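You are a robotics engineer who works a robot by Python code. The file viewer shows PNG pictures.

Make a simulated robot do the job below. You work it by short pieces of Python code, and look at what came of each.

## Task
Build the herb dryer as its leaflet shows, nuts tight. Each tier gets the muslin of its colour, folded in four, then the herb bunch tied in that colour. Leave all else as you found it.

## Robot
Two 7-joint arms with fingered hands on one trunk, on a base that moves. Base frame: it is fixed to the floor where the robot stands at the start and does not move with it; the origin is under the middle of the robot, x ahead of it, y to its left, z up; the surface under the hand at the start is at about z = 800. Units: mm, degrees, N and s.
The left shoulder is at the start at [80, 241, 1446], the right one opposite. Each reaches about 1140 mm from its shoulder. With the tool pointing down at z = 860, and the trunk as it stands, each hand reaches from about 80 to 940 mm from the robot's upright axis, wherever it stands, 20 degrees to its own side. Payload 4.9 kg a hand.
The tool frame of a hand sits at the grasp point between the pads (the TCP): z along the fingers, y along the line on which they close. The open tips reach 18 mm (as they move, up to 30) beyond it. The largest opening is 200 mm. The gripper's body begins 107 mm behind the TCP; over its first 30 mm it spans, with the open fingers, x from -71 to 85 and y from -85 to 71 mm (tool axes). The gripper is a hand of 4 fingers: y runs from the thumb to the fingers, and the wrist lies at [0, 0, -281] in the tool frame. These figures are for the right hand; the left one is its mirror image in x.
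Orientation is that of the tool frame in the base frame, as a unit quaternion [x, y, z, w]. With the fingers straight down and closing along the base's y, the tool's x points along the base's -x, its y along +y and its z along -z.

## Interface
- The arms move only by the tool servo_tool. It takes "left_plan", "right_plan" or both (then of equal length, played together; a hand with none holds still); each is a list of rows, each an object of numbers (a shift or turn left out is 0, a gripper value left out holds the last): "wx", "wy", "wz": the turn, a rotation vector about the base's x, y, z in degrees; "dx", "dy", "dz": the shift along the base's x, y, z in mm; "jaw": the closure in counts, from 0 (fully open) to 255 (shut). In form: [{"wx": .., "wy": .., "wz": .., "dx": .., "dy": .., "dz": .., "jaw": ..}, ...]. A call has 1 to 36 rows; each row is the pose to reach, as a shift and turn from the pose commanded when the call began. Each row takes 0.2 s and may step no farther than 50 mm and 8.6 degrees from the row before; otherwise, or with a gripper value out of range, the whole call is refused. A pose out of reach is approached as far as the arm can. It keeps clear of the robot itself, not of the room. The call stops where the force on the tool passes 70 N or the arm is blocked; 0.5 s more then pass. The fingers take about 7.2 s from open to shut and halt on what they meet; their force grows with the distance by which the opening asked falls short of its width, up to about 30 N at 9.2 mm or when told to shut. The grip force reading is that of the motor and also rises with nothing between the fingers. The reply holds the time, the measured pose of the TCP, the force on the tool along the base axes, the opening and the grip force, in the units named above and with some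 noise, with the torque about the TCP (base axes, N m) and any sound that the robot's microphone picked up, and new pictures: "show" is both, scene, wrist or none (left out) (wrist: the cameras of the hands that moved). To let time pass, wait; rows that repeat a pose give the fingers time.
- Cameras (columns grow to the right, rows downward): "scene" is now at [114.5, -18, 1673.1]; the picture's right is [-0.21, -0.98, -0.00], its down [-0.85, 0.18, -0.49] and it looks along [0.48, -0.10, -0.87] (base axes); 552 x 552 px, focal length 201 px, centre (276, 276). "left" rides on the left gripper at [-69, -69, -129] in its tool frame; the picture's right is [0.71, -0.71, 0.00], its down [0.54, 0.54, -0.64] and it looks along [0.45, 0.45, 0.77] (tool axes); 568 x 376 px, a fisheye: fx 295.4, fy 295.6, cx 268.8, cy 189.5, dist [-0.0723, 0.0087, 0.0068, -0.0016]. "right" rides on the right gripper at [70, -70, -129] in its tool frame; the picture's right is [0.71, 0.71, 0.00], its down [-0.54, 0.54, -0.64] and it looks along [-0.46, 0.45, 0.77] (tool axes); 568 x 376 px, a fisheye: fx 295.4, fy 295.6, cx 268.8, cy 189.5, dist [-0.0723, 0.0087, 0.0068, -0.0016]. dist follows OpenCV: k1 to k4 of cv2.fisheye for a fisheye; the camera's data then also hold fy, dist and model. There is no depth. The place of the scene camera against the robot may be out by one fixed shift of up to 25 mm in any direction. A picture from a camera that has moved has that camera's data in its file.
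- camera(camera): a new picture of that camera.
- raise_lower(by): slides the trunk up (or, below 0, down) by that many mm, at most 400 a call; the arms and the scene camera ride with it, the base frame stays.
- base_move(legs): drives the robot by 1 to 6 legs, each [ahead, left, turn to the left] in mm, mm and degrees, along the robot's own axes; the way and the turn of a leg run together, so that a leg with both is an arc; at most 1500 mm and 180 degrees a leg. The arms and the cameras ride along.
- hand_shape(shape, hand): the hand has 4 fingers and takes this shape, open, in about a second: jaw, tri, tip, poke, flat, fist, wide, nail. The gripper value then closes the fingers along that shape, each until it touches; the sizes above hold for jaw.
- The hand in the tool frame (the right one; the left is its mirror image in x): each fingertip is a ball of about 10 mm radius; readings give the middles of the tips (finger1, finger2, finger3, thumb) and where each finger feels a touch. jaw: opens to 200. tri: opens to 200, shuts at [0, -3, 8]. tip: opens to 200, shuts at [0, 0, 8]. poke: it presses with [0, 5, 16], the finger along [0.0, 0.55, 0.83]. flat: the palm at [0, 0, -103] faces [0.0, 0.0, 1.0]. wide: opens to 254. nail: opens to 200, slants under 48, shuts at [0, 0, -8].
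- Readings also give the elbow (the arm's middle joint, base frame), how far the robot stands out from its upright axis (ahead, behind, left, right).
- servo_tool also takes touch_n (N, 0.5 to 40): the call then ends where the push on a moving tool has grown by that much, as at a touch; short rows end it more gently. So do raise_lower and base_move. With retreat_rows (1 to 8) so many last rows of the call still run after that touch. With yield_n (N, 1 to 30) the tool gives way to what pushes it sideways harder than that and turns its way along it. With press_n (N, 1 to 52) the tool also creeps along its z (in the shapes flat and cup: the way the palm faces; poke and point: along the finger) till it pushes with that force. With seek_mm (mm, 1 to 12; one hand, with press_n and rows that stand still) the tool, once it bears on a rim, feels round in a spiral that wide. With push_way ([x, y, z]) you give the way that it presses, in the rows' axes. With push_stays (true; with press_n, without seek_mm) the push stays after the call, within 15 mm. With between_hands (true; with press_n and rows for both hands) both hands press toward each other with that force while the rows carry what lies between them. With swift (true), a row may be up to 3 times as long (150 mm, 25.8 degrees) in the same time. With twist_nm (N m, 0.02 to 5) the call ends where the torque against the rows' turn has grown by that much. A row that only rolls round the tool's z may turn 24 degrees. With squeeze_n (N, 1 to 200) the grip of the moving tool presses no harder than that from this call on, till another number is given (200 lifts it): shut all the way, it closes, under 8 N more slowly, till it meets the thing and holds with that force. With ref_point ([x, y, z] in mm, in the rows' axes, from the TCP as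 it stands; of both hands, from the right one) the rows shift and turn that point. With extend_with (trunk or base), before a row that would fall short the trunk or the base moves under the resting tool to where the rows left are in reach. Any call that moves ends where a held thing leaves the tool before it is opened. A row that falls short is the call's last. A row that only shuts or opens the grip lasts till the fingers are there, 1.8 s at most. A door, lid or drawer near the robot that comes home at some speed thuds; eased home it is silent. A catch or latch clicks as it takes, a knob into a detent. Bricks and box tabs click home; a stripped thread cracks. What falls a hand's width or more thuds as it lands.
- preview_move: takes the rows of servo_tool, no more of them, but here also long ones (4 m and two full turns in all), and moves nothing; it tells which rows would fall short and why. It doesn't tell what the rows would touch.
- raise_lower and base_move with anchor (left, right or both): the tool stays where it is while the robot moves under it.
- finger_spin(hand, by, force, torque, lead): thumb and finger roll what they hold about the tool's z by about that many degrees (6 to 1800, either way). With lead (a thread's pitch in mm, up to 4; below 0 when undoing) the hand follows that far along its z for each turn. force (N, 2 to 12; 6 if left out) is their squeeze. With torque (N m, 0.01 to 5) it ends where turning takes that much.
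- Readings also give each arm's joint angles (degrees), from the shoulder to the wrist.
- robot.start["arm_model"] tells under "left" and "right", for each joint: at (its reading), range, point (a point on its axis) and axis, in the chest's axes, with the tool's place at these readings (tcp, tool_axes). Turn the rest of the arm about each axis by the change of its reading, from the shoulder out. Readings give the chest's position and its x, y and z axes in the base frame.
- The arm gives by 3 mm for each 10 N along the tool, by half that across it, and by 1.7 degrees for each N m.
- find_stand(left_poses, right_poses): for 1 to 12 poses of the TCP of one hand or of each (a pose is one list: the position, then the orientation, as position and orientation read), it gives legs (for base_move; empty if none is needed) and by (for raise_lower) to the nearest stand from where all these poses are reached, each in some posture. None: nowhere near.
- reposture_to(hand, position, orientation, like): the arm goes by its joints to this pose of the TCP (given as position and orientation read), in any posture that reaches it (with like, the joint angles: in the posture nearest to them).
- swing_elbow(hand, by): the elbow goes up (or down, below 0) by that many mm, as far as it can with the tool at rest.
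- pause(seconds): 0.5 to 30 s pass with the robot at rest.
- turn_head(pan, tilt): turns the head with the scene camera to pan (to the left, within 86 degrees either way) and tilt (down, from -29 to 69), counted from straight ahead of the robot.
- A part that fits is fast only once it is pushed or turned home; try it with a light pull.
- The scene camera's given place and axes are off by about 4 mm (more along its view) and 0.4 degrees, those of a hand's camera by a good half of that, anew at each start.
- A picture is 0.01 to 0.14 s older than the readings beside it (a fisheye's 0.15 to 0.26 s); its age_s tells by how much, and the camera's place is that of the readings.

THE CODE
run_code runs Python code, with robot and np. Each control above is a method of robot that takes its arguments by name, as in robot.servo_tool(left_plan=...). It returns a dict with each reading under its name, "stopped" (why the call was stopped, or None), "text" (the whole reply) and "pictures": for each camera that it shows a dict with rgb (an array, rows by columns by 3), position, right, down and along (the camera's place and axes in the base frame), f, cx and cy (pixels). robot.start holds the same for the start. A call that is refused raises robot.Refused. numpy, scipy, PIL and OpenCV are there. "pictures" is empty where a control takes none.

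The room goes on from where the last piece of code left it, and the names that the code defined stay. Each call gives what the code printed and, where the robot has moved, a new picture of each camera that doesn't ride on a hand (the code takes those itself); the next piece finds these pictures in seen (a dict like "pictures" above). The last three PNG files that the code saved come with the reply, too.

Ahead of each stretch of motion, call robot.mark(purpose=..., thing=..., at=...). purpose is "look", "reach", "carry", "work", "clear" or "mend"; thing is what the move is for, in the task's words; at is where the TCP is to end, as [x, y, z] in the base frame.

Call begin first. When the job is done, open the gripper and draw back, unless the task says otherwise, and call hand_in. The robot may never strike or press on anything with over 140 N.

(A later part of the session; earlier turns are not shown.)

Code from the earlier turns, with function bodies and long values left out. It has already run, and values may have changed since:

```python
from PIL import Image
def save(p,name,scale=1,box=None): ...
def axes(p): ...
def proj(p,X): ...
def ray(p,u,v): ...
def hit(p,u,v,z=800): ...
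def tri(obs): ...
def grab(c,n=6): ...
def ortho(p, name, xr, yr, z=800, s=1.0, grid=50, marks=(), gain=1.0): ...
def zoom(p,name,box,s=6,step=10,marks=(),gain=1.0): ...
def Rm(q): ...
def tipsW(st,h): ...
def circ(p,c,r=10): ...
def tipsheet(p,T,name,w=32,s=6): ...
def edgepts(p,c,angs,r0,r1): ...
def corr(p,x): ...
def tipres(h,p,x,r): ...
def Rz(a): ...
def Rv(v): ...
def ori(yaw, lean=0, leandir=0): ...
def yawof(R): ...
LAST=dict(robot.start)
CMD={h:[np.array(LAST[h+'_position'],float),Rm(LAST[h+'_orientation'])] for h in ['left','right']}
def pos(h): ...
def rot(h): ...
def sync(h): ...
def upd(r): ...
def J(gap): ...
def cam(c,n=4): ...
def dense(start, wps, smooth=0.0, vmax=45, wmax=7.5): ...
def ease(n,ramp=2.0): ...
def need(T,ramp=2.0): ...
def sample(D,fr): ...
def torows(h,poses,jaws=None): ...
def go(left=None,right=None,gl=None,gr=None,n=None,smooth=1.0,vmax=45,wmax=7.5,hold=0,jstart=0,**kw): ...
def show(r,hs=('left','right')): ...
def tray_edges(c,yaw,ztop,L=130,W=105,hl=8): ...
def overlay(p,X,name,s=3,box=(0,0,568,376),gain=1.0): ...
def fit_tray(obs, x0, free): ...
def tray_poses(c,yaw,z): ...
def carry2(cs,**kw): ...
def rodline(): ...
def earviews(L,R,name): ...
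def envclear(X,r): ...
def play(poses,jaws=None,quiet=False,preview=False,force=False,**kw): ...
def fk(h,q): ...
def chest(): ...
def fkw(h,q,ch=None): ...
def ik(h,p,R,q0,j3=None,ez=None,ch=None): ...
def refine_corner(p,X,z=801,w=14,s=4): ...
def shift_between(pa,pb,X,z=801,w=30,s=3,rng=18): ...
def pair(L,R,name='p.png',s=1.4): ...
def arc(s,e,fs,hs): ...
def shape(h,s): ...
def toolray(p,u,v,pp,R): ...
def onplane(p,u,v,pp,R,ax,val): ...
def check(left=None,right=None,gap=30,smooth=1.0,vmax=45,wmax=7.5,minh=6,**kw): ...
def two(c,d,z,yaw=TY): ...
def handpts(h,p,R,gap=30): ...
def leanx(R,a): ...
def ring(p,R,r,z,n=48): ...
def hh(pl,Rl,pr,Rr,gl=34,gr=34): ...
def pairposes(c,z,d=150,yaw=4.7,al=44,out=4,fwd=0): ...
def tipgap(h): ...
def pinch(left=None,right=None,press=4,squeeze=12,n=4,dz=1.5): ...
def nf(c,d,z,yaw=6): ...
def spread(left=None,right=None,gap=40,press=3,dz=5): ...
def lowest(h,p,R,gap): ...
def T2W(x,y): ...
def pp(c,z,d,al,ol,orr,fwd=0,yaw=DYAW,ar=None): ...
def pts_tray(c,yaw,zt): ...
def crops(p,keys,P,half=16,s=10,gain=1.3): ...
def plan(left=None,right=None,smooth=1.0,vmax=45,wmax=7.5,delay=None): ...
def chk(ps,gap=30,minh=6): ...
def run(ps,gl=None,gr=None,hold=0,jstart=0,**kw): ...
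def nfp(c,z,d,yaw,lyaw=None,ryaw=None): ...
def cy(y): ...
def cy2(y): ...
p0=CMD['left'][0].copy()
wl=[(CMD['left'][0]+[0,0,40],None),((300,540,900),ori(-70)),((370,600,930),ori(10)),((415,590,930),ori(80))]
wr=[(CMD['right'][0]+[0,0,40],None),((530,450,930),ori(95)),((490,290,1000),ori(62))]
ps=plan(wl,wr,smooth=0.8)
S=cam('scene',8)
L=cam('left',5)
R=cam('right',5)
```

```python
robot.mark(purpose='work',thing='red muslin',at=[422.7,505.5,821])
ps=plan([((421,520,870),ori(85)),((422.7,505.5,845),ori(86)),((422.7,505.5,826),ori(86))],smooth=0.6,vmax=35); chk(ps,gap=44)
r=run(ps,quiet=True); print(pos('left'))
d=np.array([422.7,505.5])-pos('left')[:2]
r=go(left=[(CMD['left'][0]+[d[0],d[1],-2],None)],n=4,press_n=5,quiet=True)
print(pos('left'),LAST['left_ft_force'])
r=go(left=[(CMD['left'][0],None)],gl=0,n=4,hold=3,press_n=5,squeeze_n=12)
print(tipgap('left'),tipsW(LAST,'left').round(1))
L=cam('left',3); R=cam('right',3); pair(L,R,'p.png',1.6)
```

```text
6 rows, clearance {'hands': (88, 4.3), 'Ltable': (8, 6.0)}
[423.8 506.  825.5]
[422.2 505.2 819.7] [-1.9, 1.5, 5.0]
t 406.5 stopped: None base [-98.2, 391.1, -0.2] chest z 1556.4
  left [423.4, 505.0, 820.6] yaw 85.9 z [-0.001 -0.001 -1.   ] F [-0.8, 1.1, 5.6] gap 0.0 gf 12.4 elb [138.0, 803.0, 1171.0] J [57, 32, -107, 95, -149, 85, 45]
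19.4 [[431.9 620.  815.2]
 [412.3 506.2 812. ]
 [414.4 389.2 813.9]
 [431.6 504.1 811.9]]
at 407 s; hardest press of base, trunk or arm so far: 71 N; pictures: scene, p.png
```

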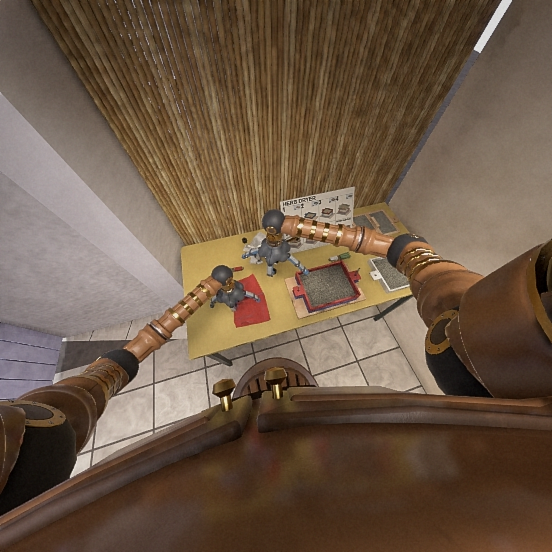

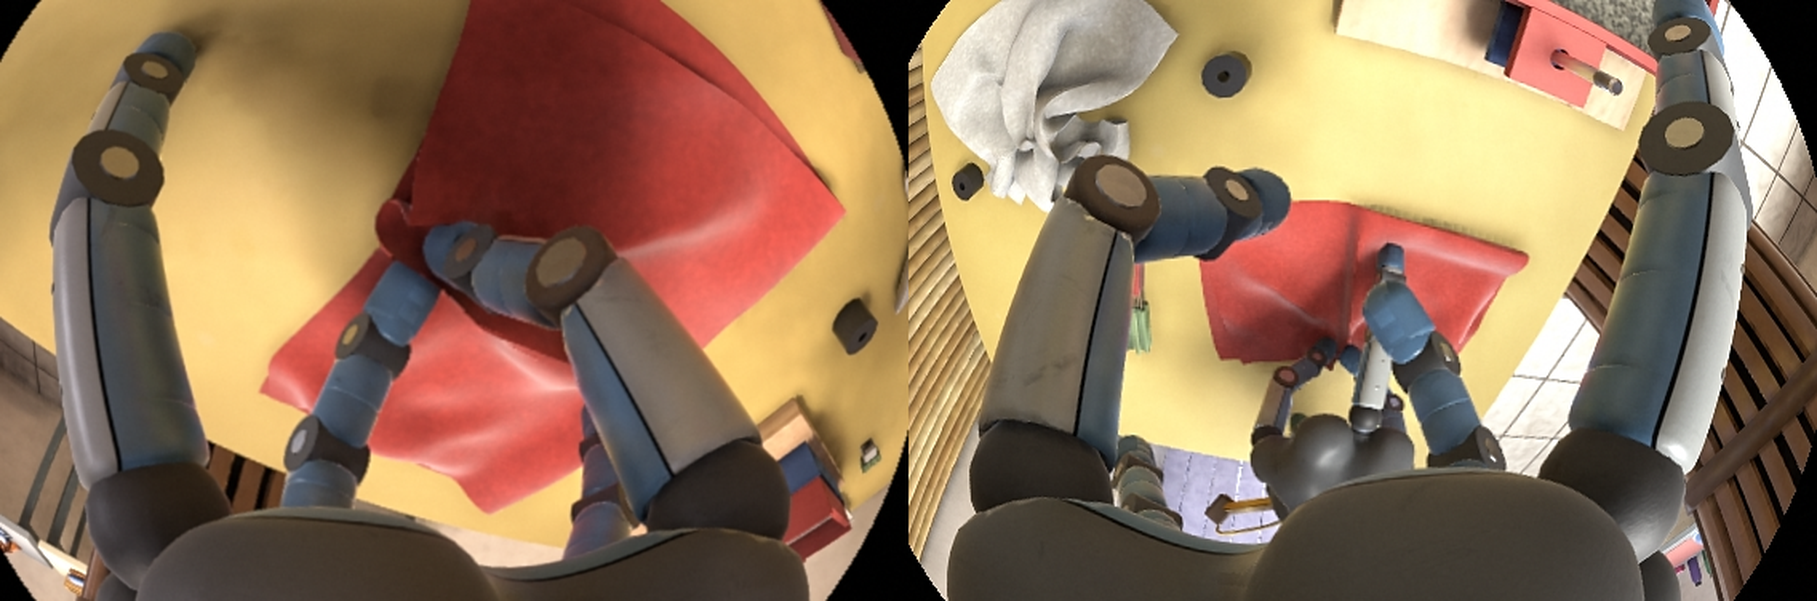

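```python
sync('left')
wl=[((423.5,504,835),ori(85)),((424,502,840),ori(60,8,-82)),((424,501,842),ori(35,20,-82)),((424,500,842),ori(12,31,-82))]
print([round(lowest('left',np.array(p,float),R,10),1) for p,R in wl])
wr=[((462,335,935),ori(66))]
ps=plan(wl,wr,smooth=0.7,vmax=20,delay={'right':9}); chk(ps,gap={'left':10,'right':44})
r=run(ps,hold=1)
print(tipgap('left'))
L=cam('left',4); R=cam('right',6); pair(L,R,'p.png',1.6)
S=cam('scene',8)
ortho(R,'oa.png',(250,620),(290,600),803,2.6,20); ortho(S,'ob.png',(250,620),(290,600),803,2.6,20)
Image.fromarray(np.hstack([np.array(Image.open('oa.png')),np.array(Image.open('ob.png'))])).save('o2.png'); pair(L,R,'p.png',1.6)
```

```text
[np.float64(816.5), np.float64(810.9), np.float64(808.0), np.float64(816.9)]
15 rows, clearance {'hands': (41, 15.0), 'Ltable': (2, 0.0), 'Rrodl': (-1, 14.0)}
t 410.9 stopped: None base [-98.2, 391.1, -0.2] chest z 1556.4
  left [422.2, 500.1, 839.5] yaw 12.9 z [ 0.068 -0.51  -0.857] F [-0.3, 0.5, -0.5] gap 0.0 gf 11.9 elb [145.0, 922.0, 1254.0] J [67, 50, -124, 97, -115, 44, -38]
  right [464.0, 332.4, 932.5] yaw 67.6 z [-0.007 -0.026 -1.   ] F [4.3, -3.8, 5.2] gap 43.9 gf 0.0 elb [277.0, -29.0, 1270.0] J [38, 51, -103, 100, 49, -88, -90]
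   > right_touch: [[158.8, 6.2, -15.5], -, -, -]
17.7
at 411 s; hardest press of base, trunk or arm so far: 71 N; pictures: scene, ob.png, o2.png, p.png
```

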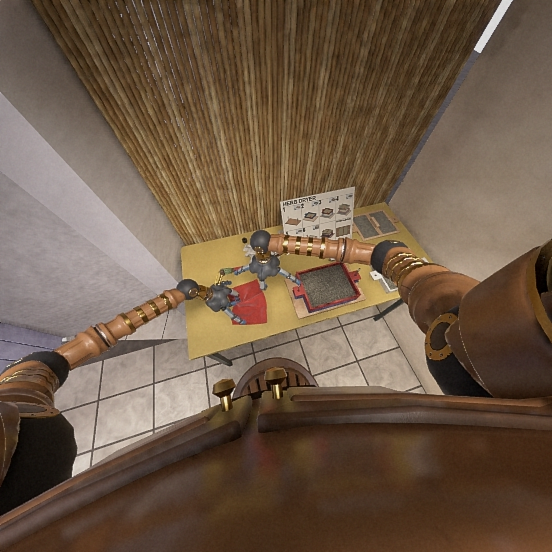

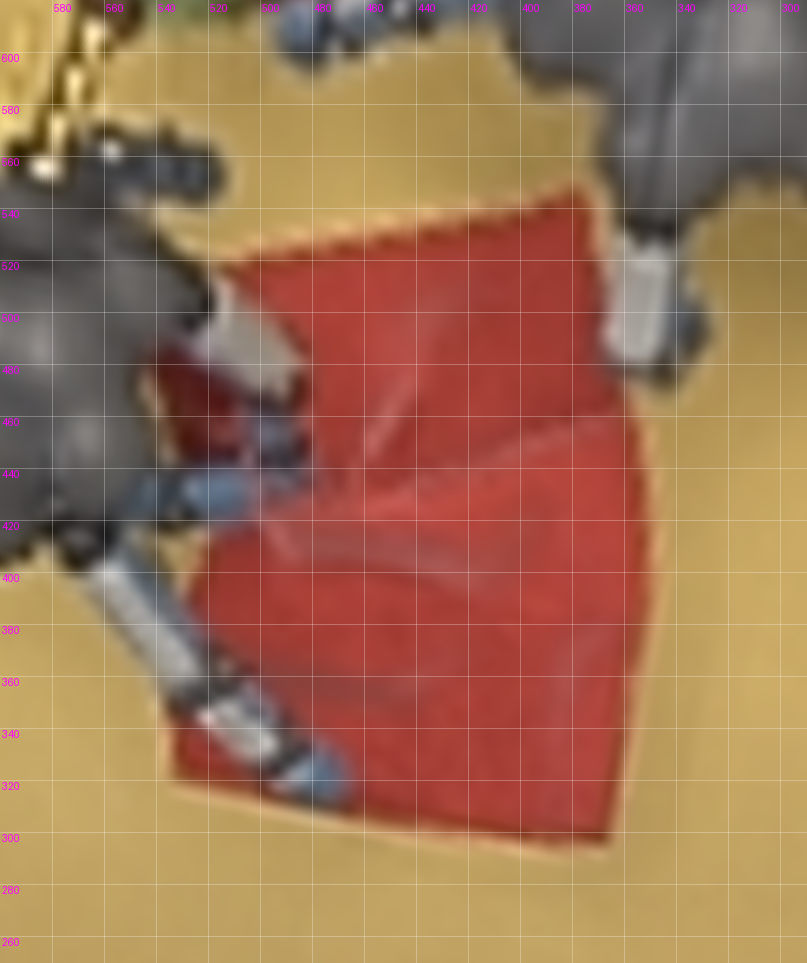

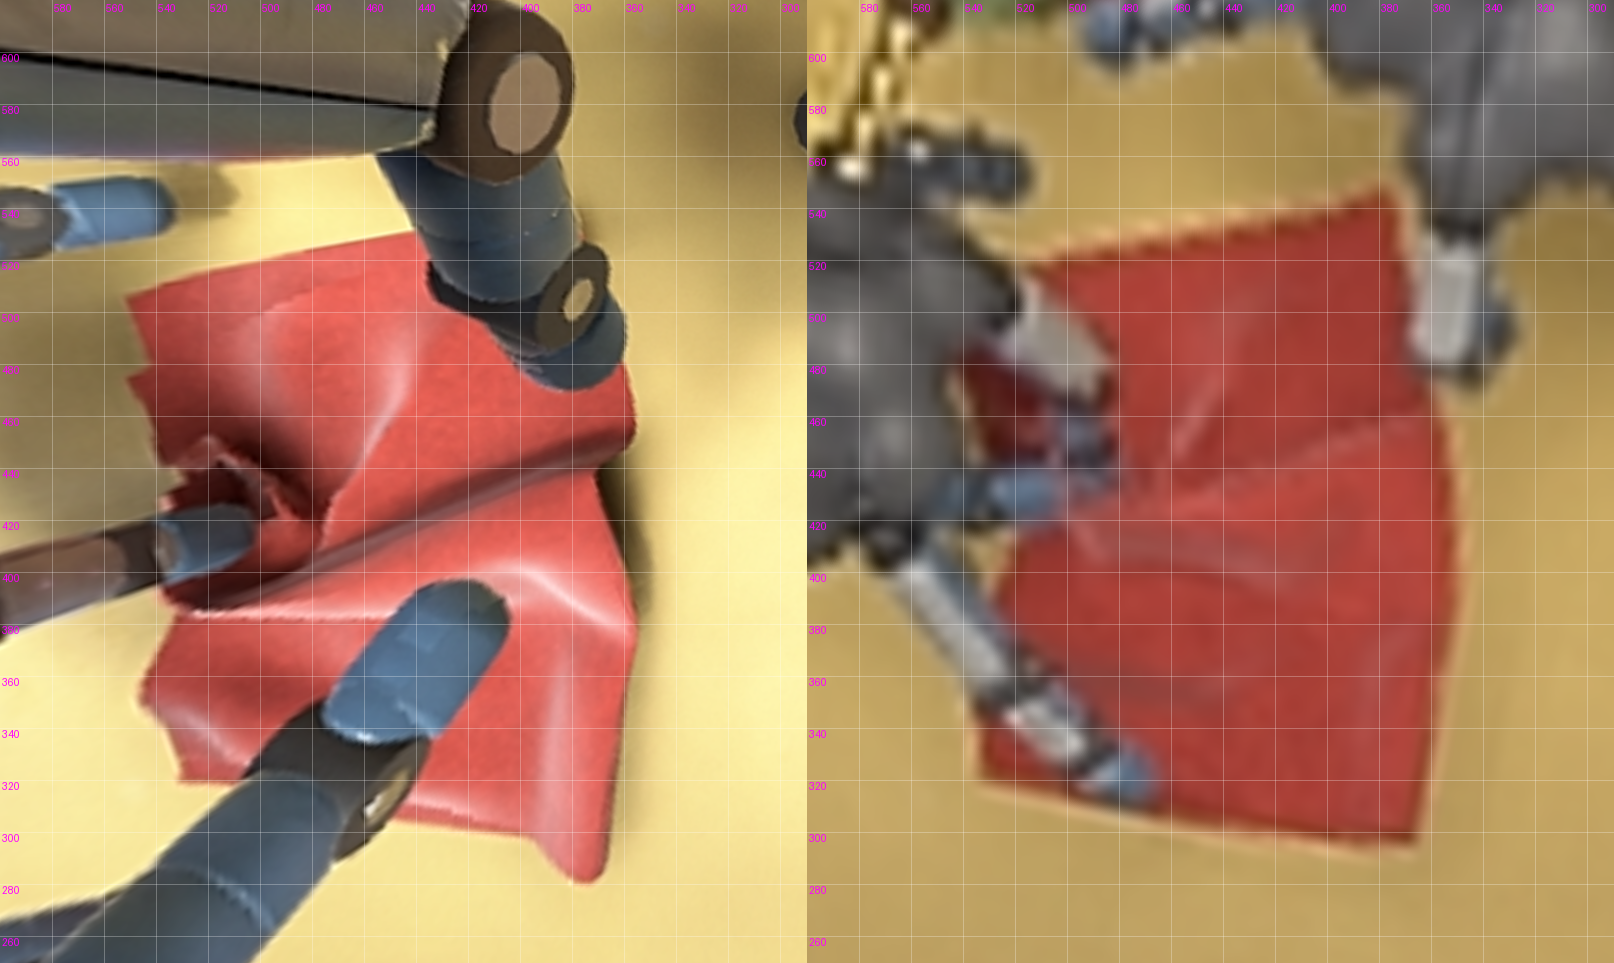

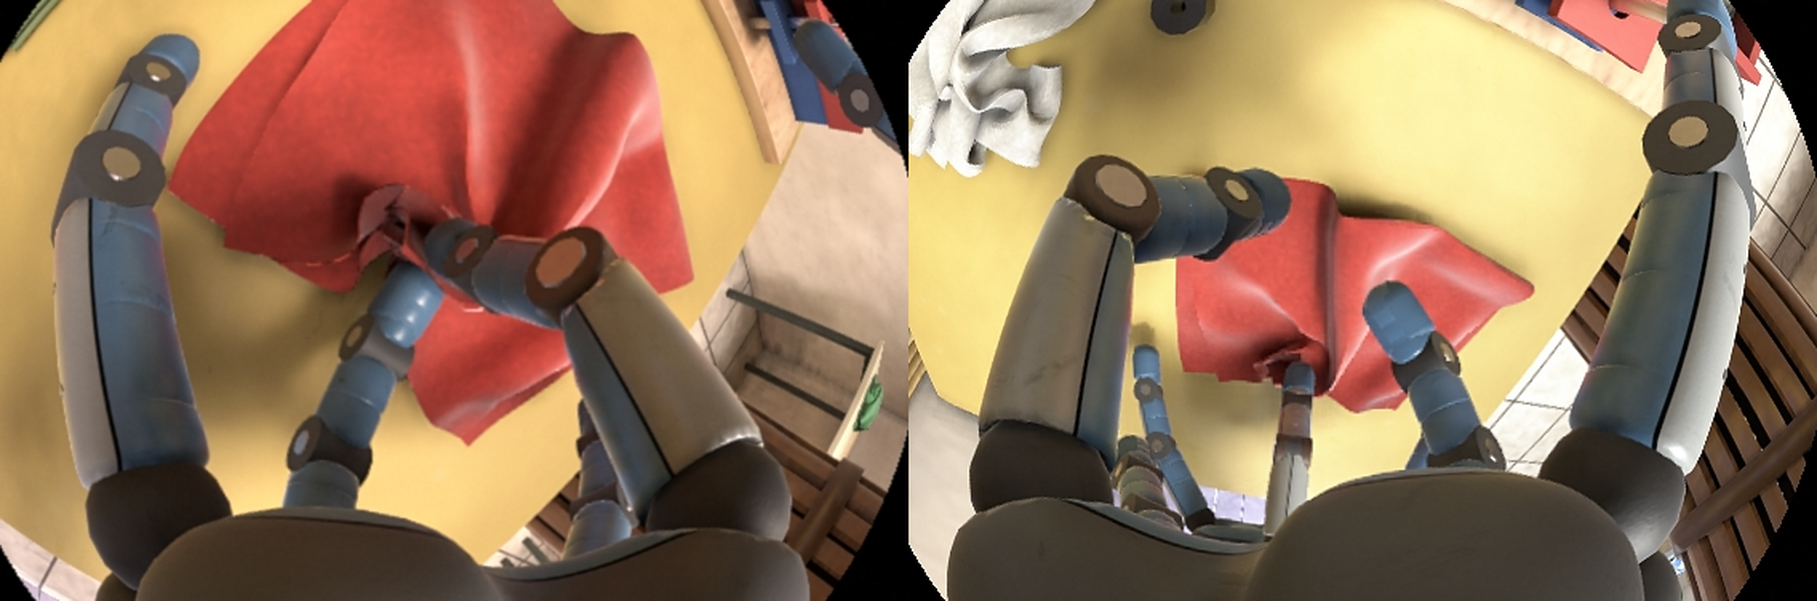

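```python
_chk0=chk
def chk(ps,gap=30,minh=6,mine=4):
    b=_chk0(ps,gap,minh)
    bad={k:v for k,v in b.items() if k!='hands' and not k.endswith('table') and v[0]<mine and v[1]>0.7}
    if bad: raise RuntimeError('too close to the room: %s'%bad)
    return b
for ly,ln in ((13,31),(5,33),(0,35)):
    pl=np.array([423,500,842],float); Rl=ori(ly,ln,ly-92)
    out=[]
    for ry in (54,58,62,66):
        pr=np.array([425,384,820.]); Rr=ori(ry)
        X,rr=handpts('right',pr,Rr,44)
        out.append((ry,round(hh(pl,Rl,pr+[0,0,45],Rr,10,44)),round(hh(pl,Rl,pr,Rr,10,44)),round(hh(pl,Rl,pr,Rr,10,10)),round(min(envclear(X,rr).values()))))
    print(ly,ln,out)
```

```text
13 31 [(54, 19, 12, 25, 41), (58, 17, 16, 21, 35), (62, 18, 14, 16, 30), (66, 18, 9, 10, 25)]
5 33 [(54, 9, 7, 27, 41), (58, 10, 14, 24, 35), (62, 13, 18, 19, 30), (66, 17, 12, 13, 25)]
0 35 [(54, 4, 6, 29, 41), (58, 7, 15, 27, 35), (62, 11, 21, 22, 30), (66, 15, 15, 16, 25)]
at 411 s; hardest press of base, trunk or arm so far: 71 N; pictures: none, as the robot has not moved
```

```python
robot.mark(purpose='reach',thing='red muslin',at=[425,384,826])
ps=plan(None,[((466,358,928),ori(66)),((436,378,885),ori(63)),((425,383,850),ori(62)),((425,384,830),ori(62))],smooth=0.5,vmax=25); chk(ps,gap={'left':10,'right':44})
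r=run(ps,hold=1)
R=cam('right',5); L=cam('left',4)
ortho(R,'o2.png',(280,570),(320,520),804,4,20,marks=[tuple(t) for t in tipsW(LAST,'right')[[1,3]]]); pair(L,R,'p.png',1.6)
print(tipgap('left'),tipsW(LAST,'right').round(1))
```

```text
7 rows, clearance {'hands': (14, 7.0), 'Rrodl': (1, 0.0), 'Rtier': (29, 3.3), 'Rboard': (35, 7.0), 'Rtable': (11, 7.0)}
t 412.8 stopped: None base [-98.1, 391.1, -0.2] chest z 1556.3
  right [425.2, 384.0, 824.9] yaw 62.3 z [ 0.005 -0.001 -1.   ] F [0.8, -0.7, -1.3] gap 43.9 gf 0.0 elb [248.0, 23.0, 1218.0] J [33, 42, -106, 90, 41, -79, -84]
17.7 [[357.4 255.7 837.4]
 [397.2 398.8 816.2]
 [493.4 513.3 838. ]
 [453.6 369.1 817.3]]
at 413 s; hardest press of base, trunk or arm so far: 71 N; pictures: scene, o2.png, p.png
```

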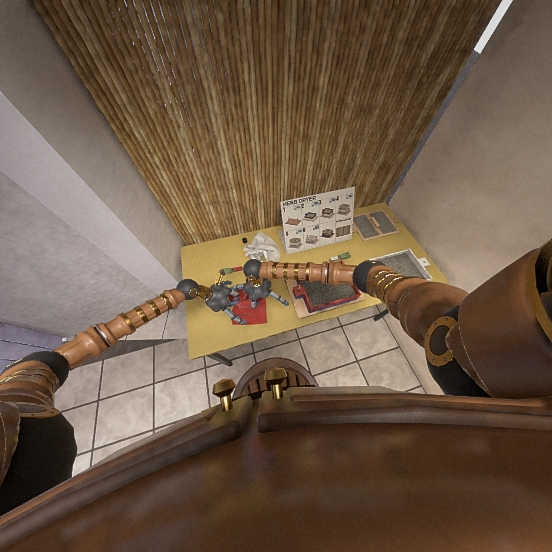

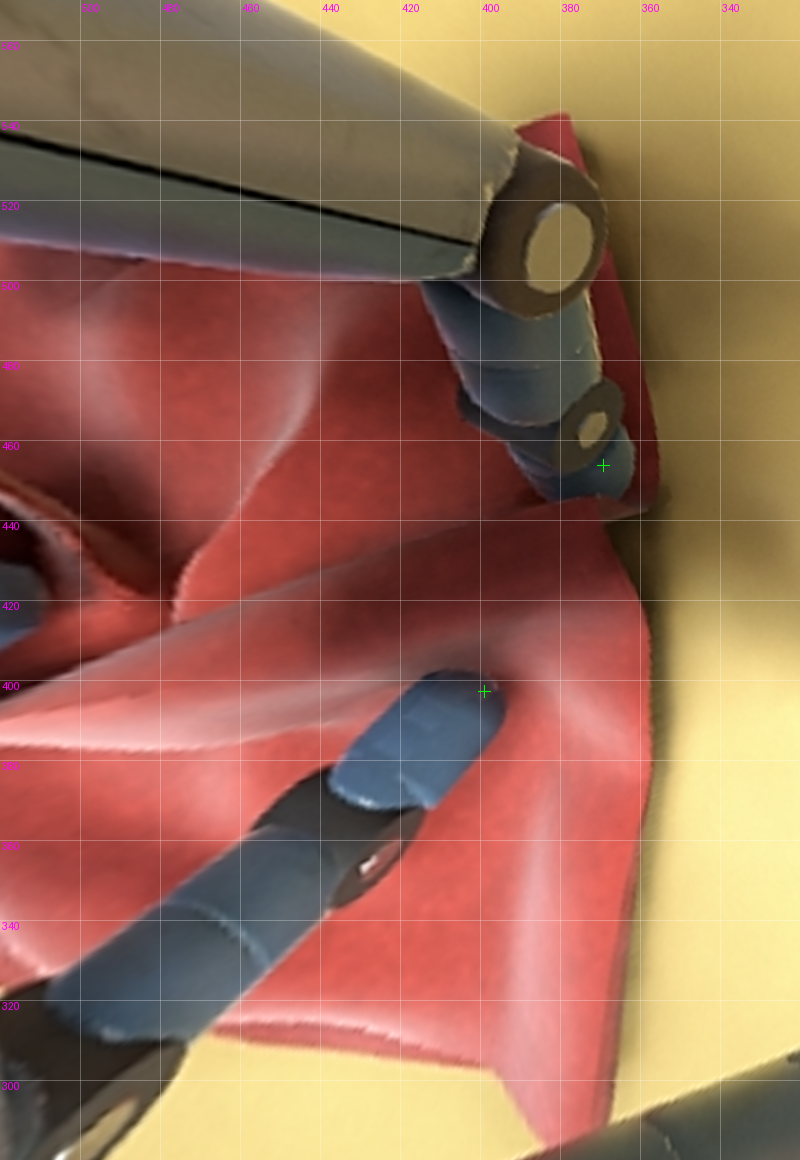

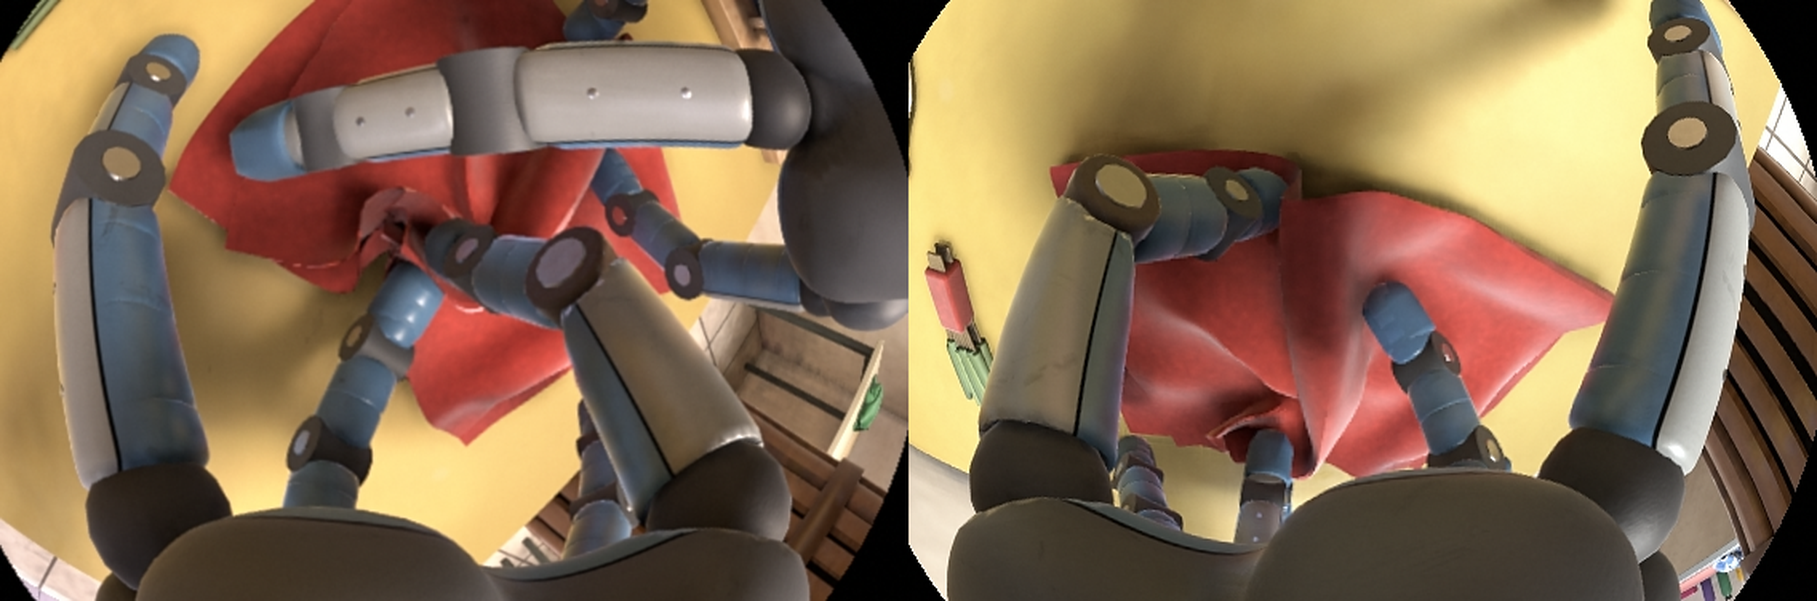

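```python
robot.mark(purpose='work',thing='red muslin',at=[423,386,821])
sync('right')
r=go(right=[(CMD['right'][0]+[-2,2.5,-1.5],None)],n=4,press_n=5,quiet=True)
print(pos('right'),LAST['right_ft_force'],LAST['left_ft_force'])
r=go(right=[(CMD['right'][0],None)],gr=0,n=4,hold=3,press_n=5,squeeze_n=12)
print(tipgap('right'),tipgap('left'),tipsW(LAST,'right').round(1))
L=cam('left',3); R=cam('right',3); pair(L,R,'p.png',1.6)
```

```text
[423.9 385.7 819.4] [2.2, 0.0, 8.6] [-2.1, 0.8, 0.2]
t 417.3 stopped: None base [-98.2, 391.1, -0.2] chest z 1556.3
  right [423.5, 387.0, 819.7] yaw 62.2 z [ 0.004  0.    -1.   ] F [-0.1, -0.1, 4.6] gap 1.9 gf 12.0 elb [247.0, 26.0, 1216.0] J [33, 42, -106, 89, 40, -78, -84]
19.1 17.7 [[369.9 284.5 813.1]
 [412.8 393.5 811.2]
 [478.1 489.9 813. ]
 [429.4 383.9 811.8]]
at 417 s; hardest press of base, trunk or arm so far: 71 N; pictures: scene, p.png
```

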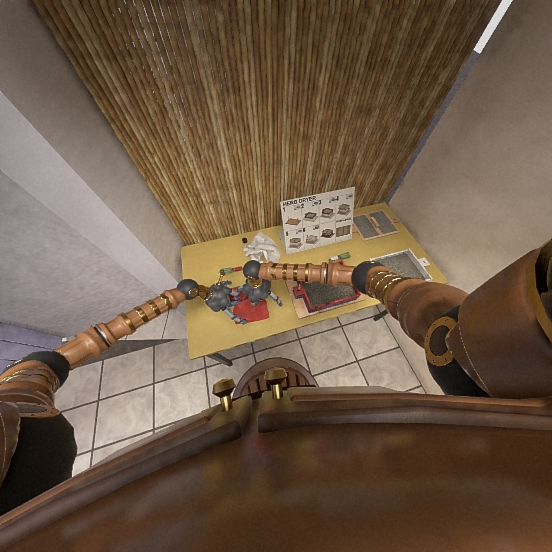

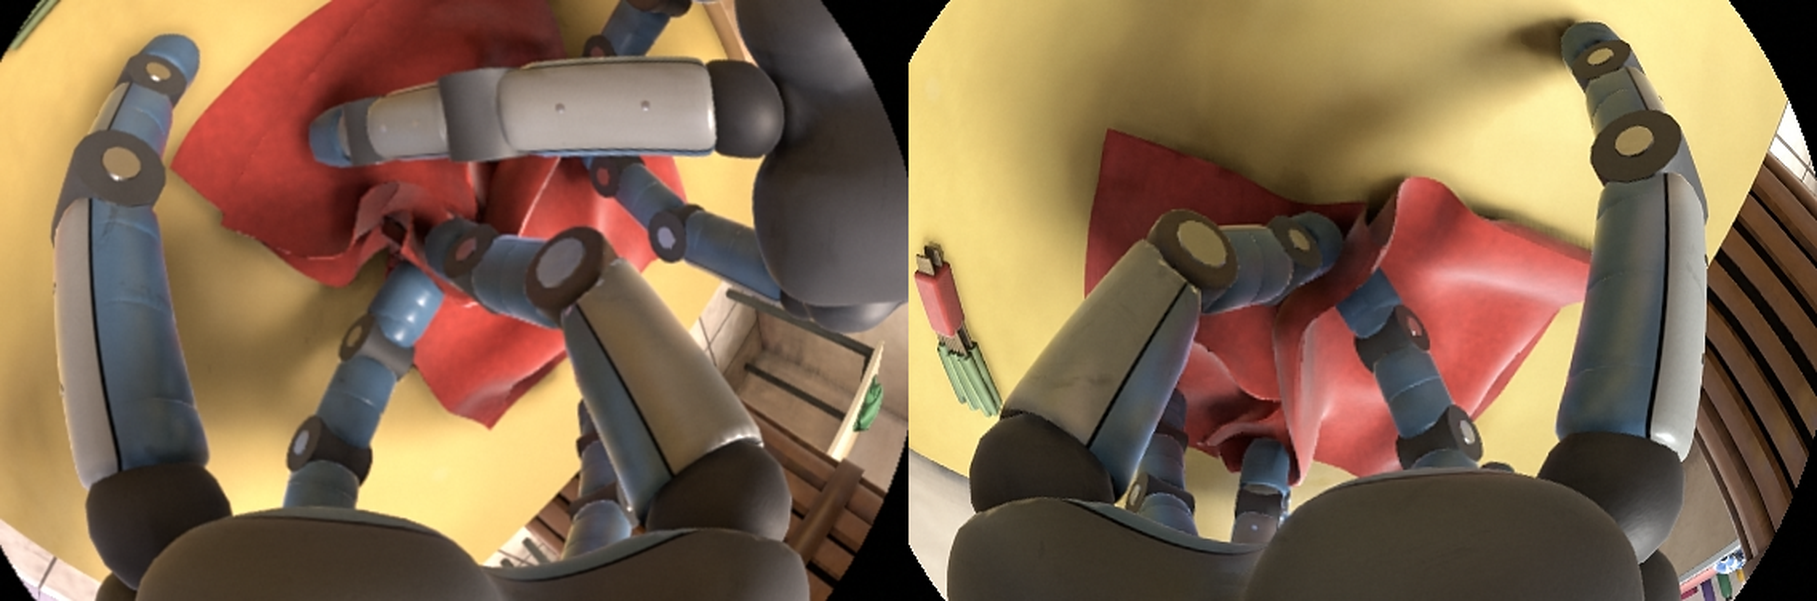

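```python
robot.mark(purpose='work',thing='red muslin',at=[510,275,1065])
sync('left'); sync('right')
a1=(np.array([423,501,862.]),ori(15,29,-85)); b1=(np.array([423.5,386,850.]),ori(58,2,90))
W=[(a1,b1),pp((430,435),915,118,28,22,7,0,yaw=1,ar=48),pp((465,390),1000,122,48,15,12,0,yaw=3,ar=45),pp((510,338),1065,124,55,14,13,0,ar=45)]
wl=[w[0] for w in W]; wr=[w[1] for w in W]
b=check(wl,wr,gap=10); assert min(v[0] for v in b.values())>=6
r=go(left=wl,right=wr,vmax=35,quiet=True)
print(tipgap('left'),tipgap('right'))
robot.mark(purpose='carry',thing='red muslin',at=[545,-30,1065])
r=upd(robot.base_move(legs=[[31,-303,0]])); show(r); sync('left'); sync('right')
print(tipgap('left'),tipgap('right'))
S=cam('scene',4); zoom(S,'z1.png',(200,190,340,330),7,0)
L=cam('left',3); R=cam('right',3); pair(L,R,'p.png',1.6)
```

```text
clearance {'hands': (13, 1)}
17.7 19.5
t 422.5 stopped: None base [-65.3, 87.8, 0.2] chest z 1556.0
  left [535.8, 96.8, 1065.2] yaw 56.0 z [ 0.018 -0.237 -0.971] F [-0.5, -0.6, 0.0] gap 0.0 gf 11.6 elb [327.0, 528.0, 1304.0] J [38, 56, -91, 107, -119, 85, 32]
  right [546.1, -27.2, 1062.9] yaw 45.7 z [-0.02   0.224 -0.974] F [1.2, 2.6, -0.6] gap 0.3 gf 12.0 elb [271.0, -394.0, 1281.0] J [50, 52, -88, 107, 62, -92, -81]
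17.7 19.5
at 423 s; hardest press of base, trunk or arm so far: 71 N; pictures: scene, z1.png, p.png
```

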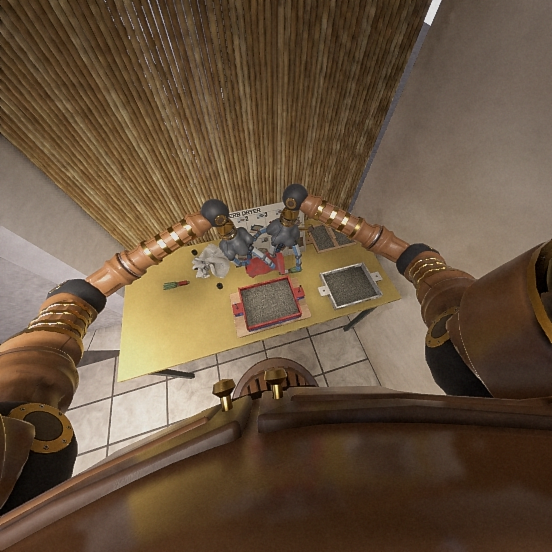

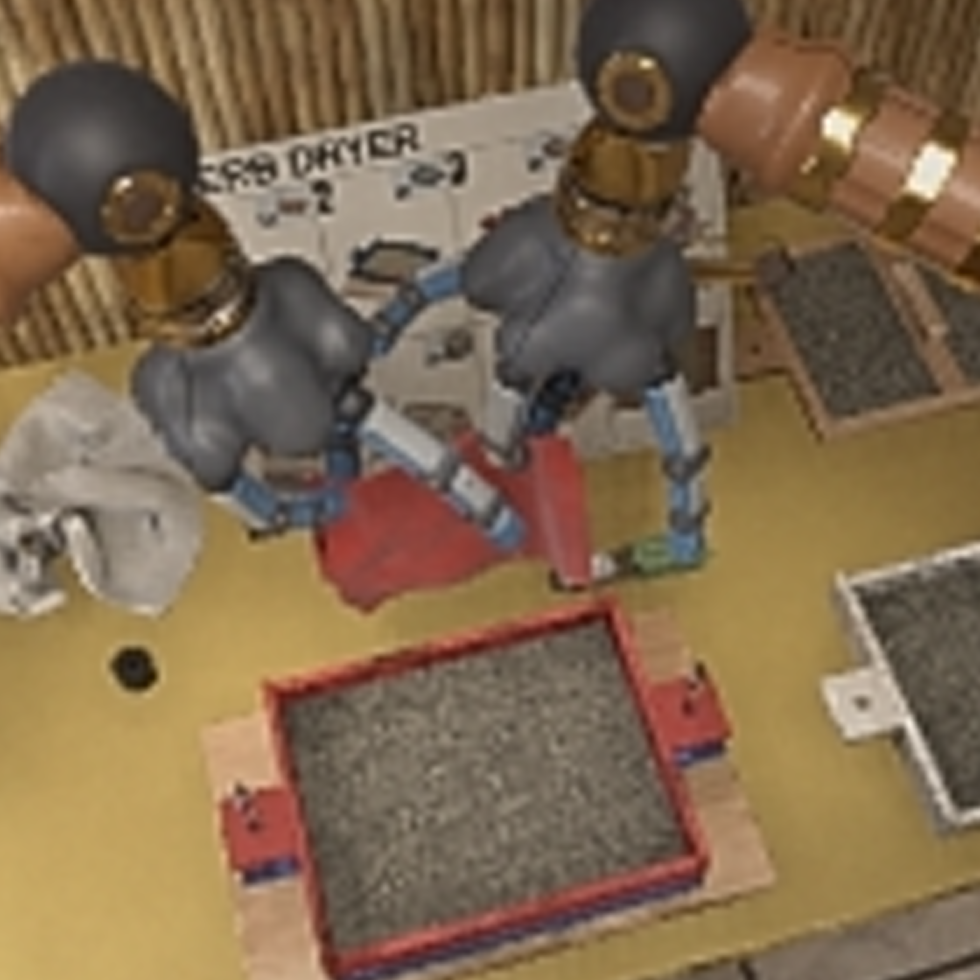

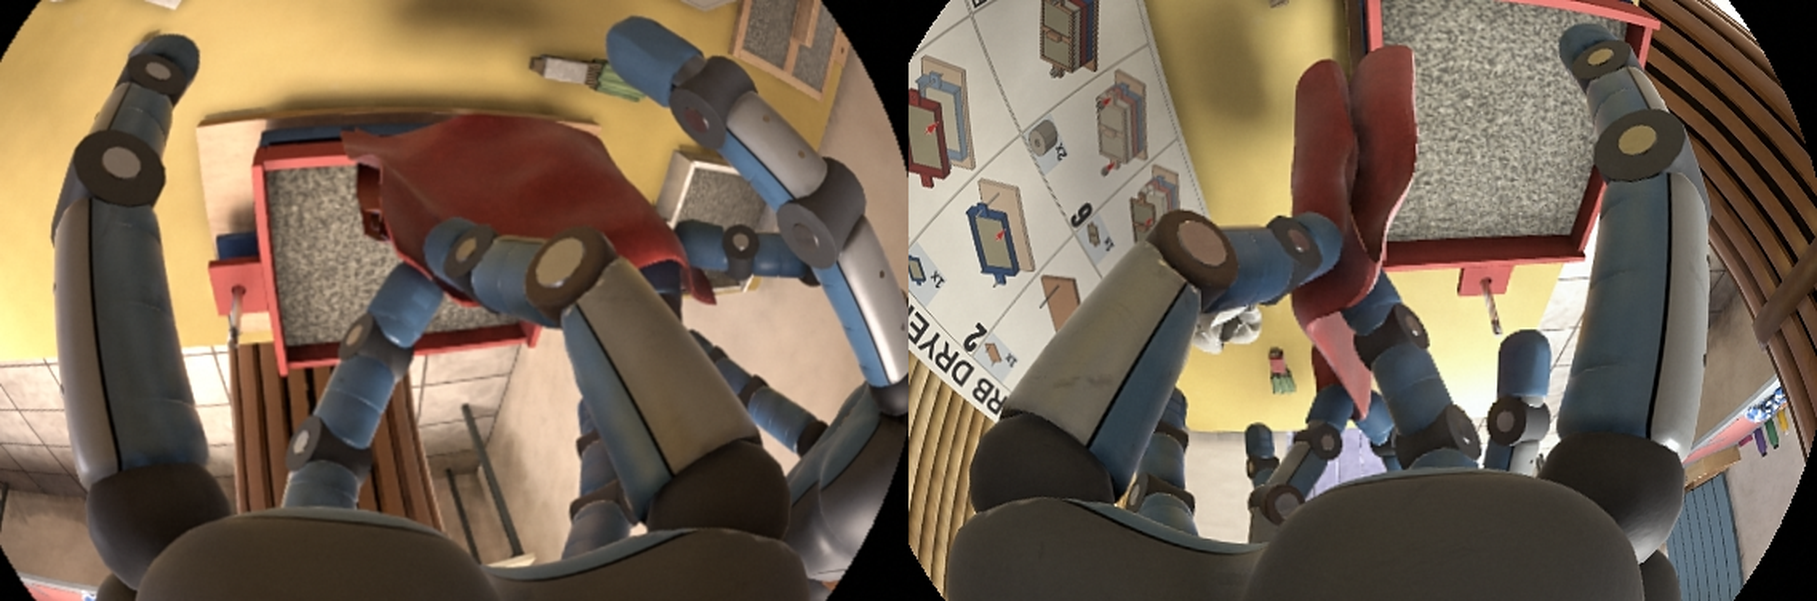

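```python
robot.mark(purpose='carry',thing='red muslin',at=[*T2W(-62,-66),906])
W=[pp(T2W(136,2),1015,124,55,14,12,0,ar=42),pp(T2W(122,3),992,124,55,14,11,-1,ar=38),pp(T2W(75,3),978,124,55,14,11,-3,ar=38),pp(T2W(25,1),958,124,55,13,11,-6,ar=42),pp(T2W(-25,-2),932,124,51,10,9,-9,ar=44),pp(T2W(-62,-6),906,124,39,7,8,-9,ar=44)]
wl=[w[0] for w in W]; wr=[w[1] for w in W]
b=check(wl,wr,gap=10,smooth=0.6)
assert min(v[0] for v in b.values())>=6
r=go(left=wl,right=wr,smooth=0.6,vmax=20,hold=1)
print(tipgap('left'),tipgap('right'))
L=cam('left',4); R=cam('right',4); pair(L,R,'p.png',1.6)
ortho(L,'o1.png',(290,530),(-100,180),862,3.5,20,gain=1.4)
ortho(R,'o2.png',(290,530),(-100,180),862,3.5,20,gain=1.2)
```

```text
clearance {'hands': (16, 40), 'Lrodl': (20, 37), 'Ltier': (9, 40), 'Rrodr': (18, 16), 'Rtier': (5, 33)}
Traceback (most recent call last):
  File "code152", line 6, in <module>
    assert min(v[0] for v in b.values())>=6
           ^^^^^^^^^^^^^^^^^^^^^^^^^^^^^^^^
AssertionError
at 423 s; hardest press of base, trunk or arm so far: 71 N; pictures: none, as the robot has not moved
```

```python
W=[pp(T2W(136,2),1015,124,55,14,12,0,ar=42),pp(T2W(122,3),992,124,55,14,11,-1,ar=38),pp(T2W(75,3),978,124,55,14,11,-3,ar=38),pp(T2W(25,1),958,124,55,13,10,-5,ar=42),pp(T2W(-25,-2),933,124,51,11,7,-7,ar=42),pp(T2W(-62,-6),906,124,39,8,7,-9,ar=43)]
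wl=[w[0] for w in W]; wr=[w[1] for w in W]
b=check(wl,wr,gap=10,smooth=0.6)
assert min(v[0] for v in b.values())>=6
r=go(left=wl,right=wr,smooth=0.6,vmax=20,hold=1)
print(tipgap('left'),tipgap('right'))
L=cam('left',4); R=cam('right',4); pair(L,R,'p.png',1.6)
ortho(L,'o1.png',(290,530),(-100,180),862,3.5,20,gain=1.4)
ortho(R,'o2.png',(290,530),(-100,180),862,3.5,20,gain=1.2)
```

```text
clearance {'hands': (16, 40), 'Lrodl': (20, 36), 'Ltier': (8, 40), 'Rrodr': (18, 16), 'Rtier': (9, 33)}
t 426.9 stopped: None base [-65.3, 87.9, 0.2] chest z 1556.2
  left [341.2, 88.2, 905.9] yaw 38.2 z [ 0.166 -0.125 -0.978] F [0.7, -1.1, -0.1] gap 0.0 gf 11.9 elb [250.0, 533.0, 1234.0] J [46, 47, -125, 119, -153, 80, 37]
  right [351.1, -33.7, 906.5] yaw 43.5 z [ 0.145  0.135 -0.98 ] F [1.2, 3.4, -1.7] gap 0.2 gf 12.0 elb [119.0, -438.0, 1228.0] J [76, 46, -132, 123, 28, -78, -67]
18.1 19.5
at 427 s; hardest press of base, trunk or arm so far: 71 N; pictures: scene, p.png, o1.png, o2.png
```

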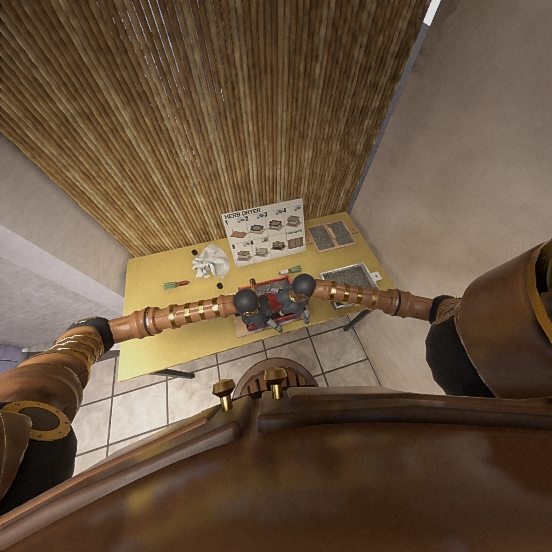

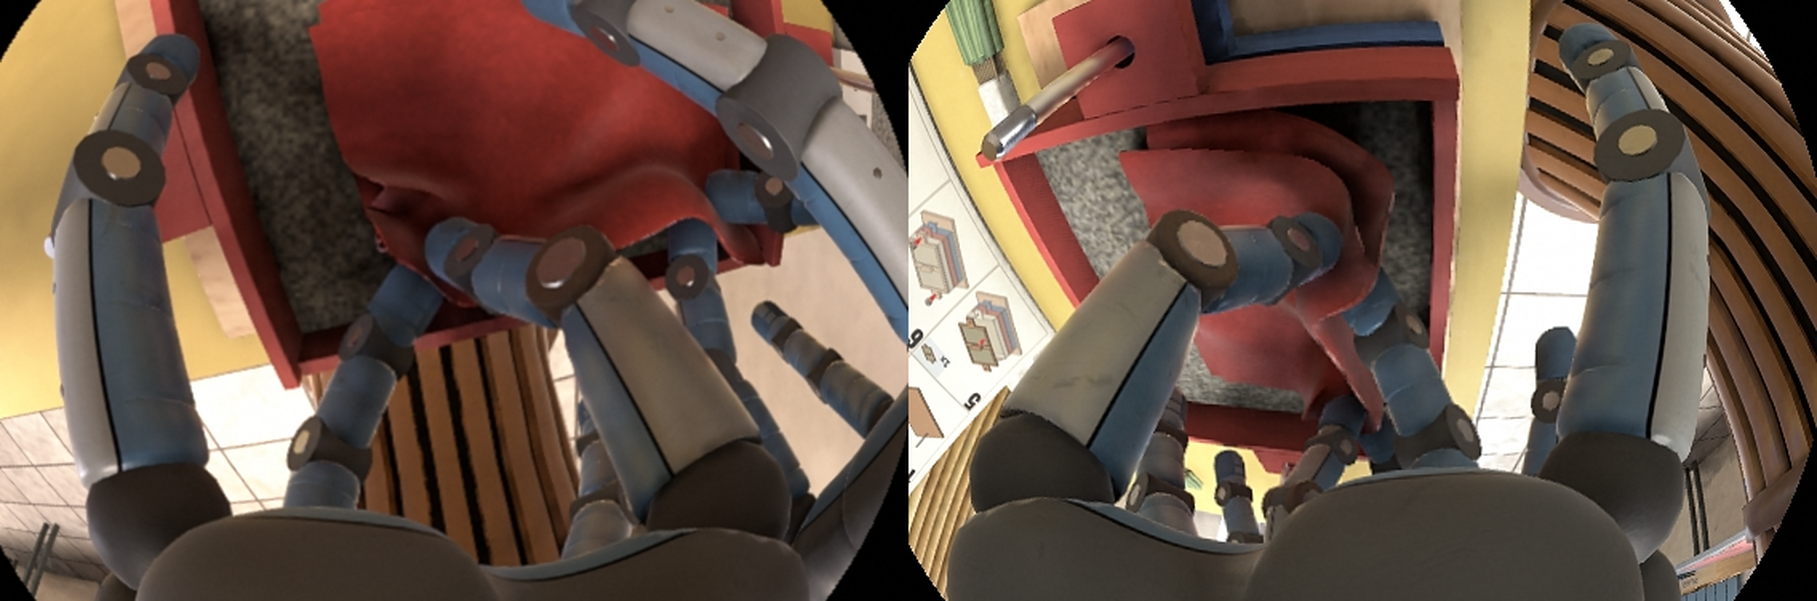

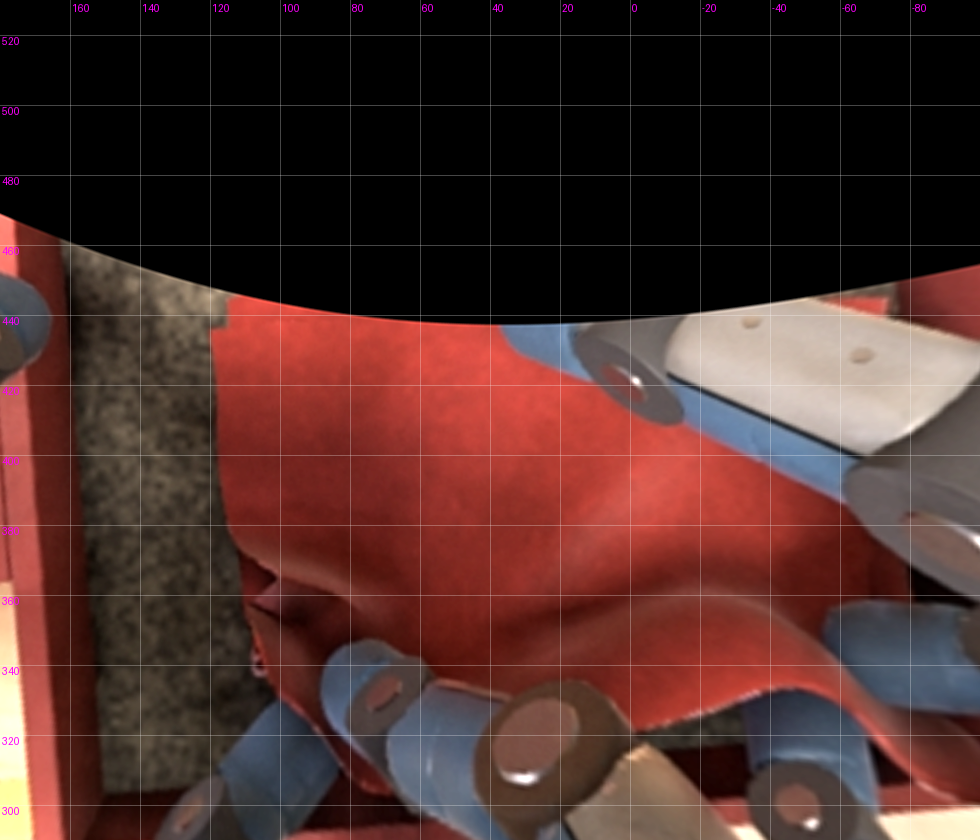

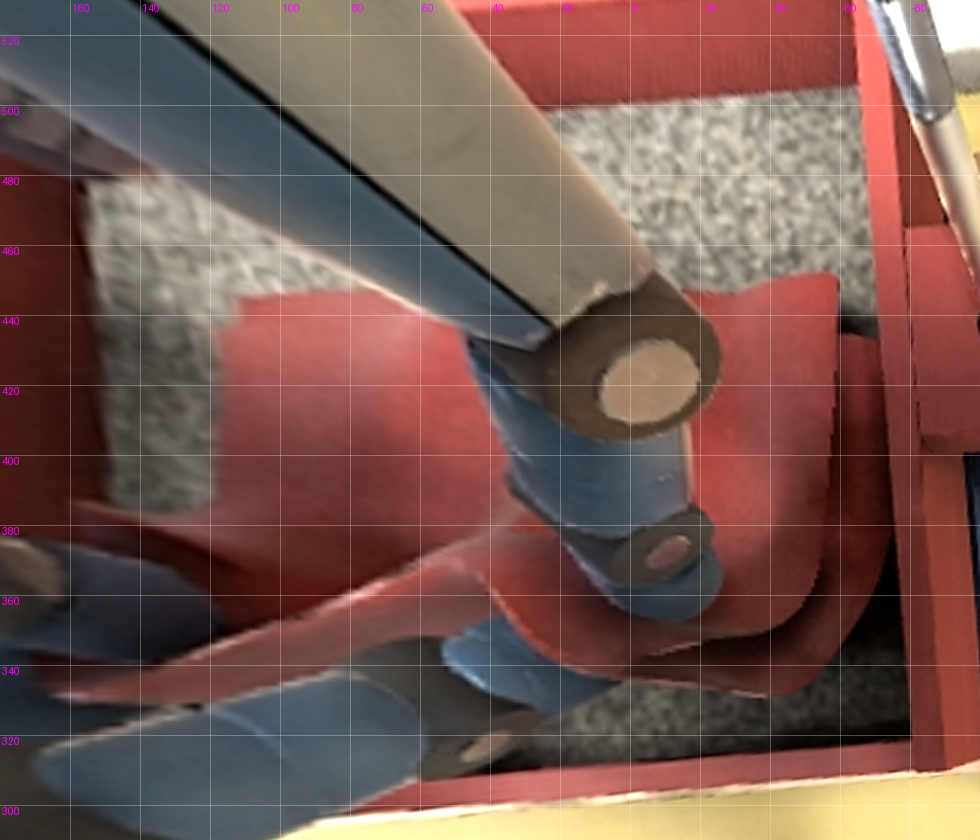

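```python
robot.mark(purpose='clear',thing='red muslin',at=[*T2W(-50,-66),1000])
a,b=pp(T2W(-60,-6),905,124,39,8,7,-9,ar=43)
bb=check([a],[b],gap=26); assert min(v[0] for v in bb.values())>=4
r=go(left=[a],right=[b],gl=26,gr=26,n=4,hold=1,quiet=True)
W=[pp(T2W(-58,-6),950,130,37,7,7,-7,ar=40),pp(T2W(-40,-6),1010,170,32,4,4,-2,ar=30)]
wl=[w[0] for w in W]+[(np.array([440,200,1050.]),ori(45))]; wr=[w[1] for w in W]+[(np.array([420,-90,1050.]),ori(30))]
ps=plan(wl,wr); chk(ps,gap=30)
r=run(ps,gl=40,gr=30,hold=1)
L=cam('left',4); R=cam('right',4); pair(L,R,'p.png',1.6)
ortho(R,'o1.png',(290,530),(-100,180),862,3.5,20,gain=1.1)
S=cam('scene',6); ortho(S,'o2.png',(290,530),(-100,180),862,3.5,20,gain=1.2)
```

```text
clearance {'hands': (16, 40), 'Lrodl': (22, 0), 'Ltier': (17, 0), 'Rrodr': (30, 40), 'Rtier': (18, 0)}
7 rows, clearance {'hands': (16, 0.0), 'Lrodl': (23, 0.0), 'Ltier': (17, 0.0), 'Rrodr': (28, 0.3), 'Rtier': (18, 0.0)}
t 430.7 stopped: None base [-65.3, 87.9, 0.2] chest z 1556.5
  left [439.8, 201.2, 1049.8] yaw 44.7 z [ 0.001 -0.002 -1.   ] F [-0.5, 0.7, 0.5] gap 40.6 gf 0.1 elb [288.0, 590.0, 1315.0] J [49, 59, -104, 121, -124, 95, 29]
  right [419.9, -88.7, 1050.5] yaw 30.0 z [-0.002 -0.001 -1.   ] F [-0.7, 0.9, -2.6] gap 29.3 gf 0.1 elb [216.0, -449.0, 1290.0] J [62, 55, -105, 126, 53, -100, -54]
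at 431 s; hardest press of base, trunk or arm so far: 71 N; pictures: scene, p.png, o1.png, o2.png
```

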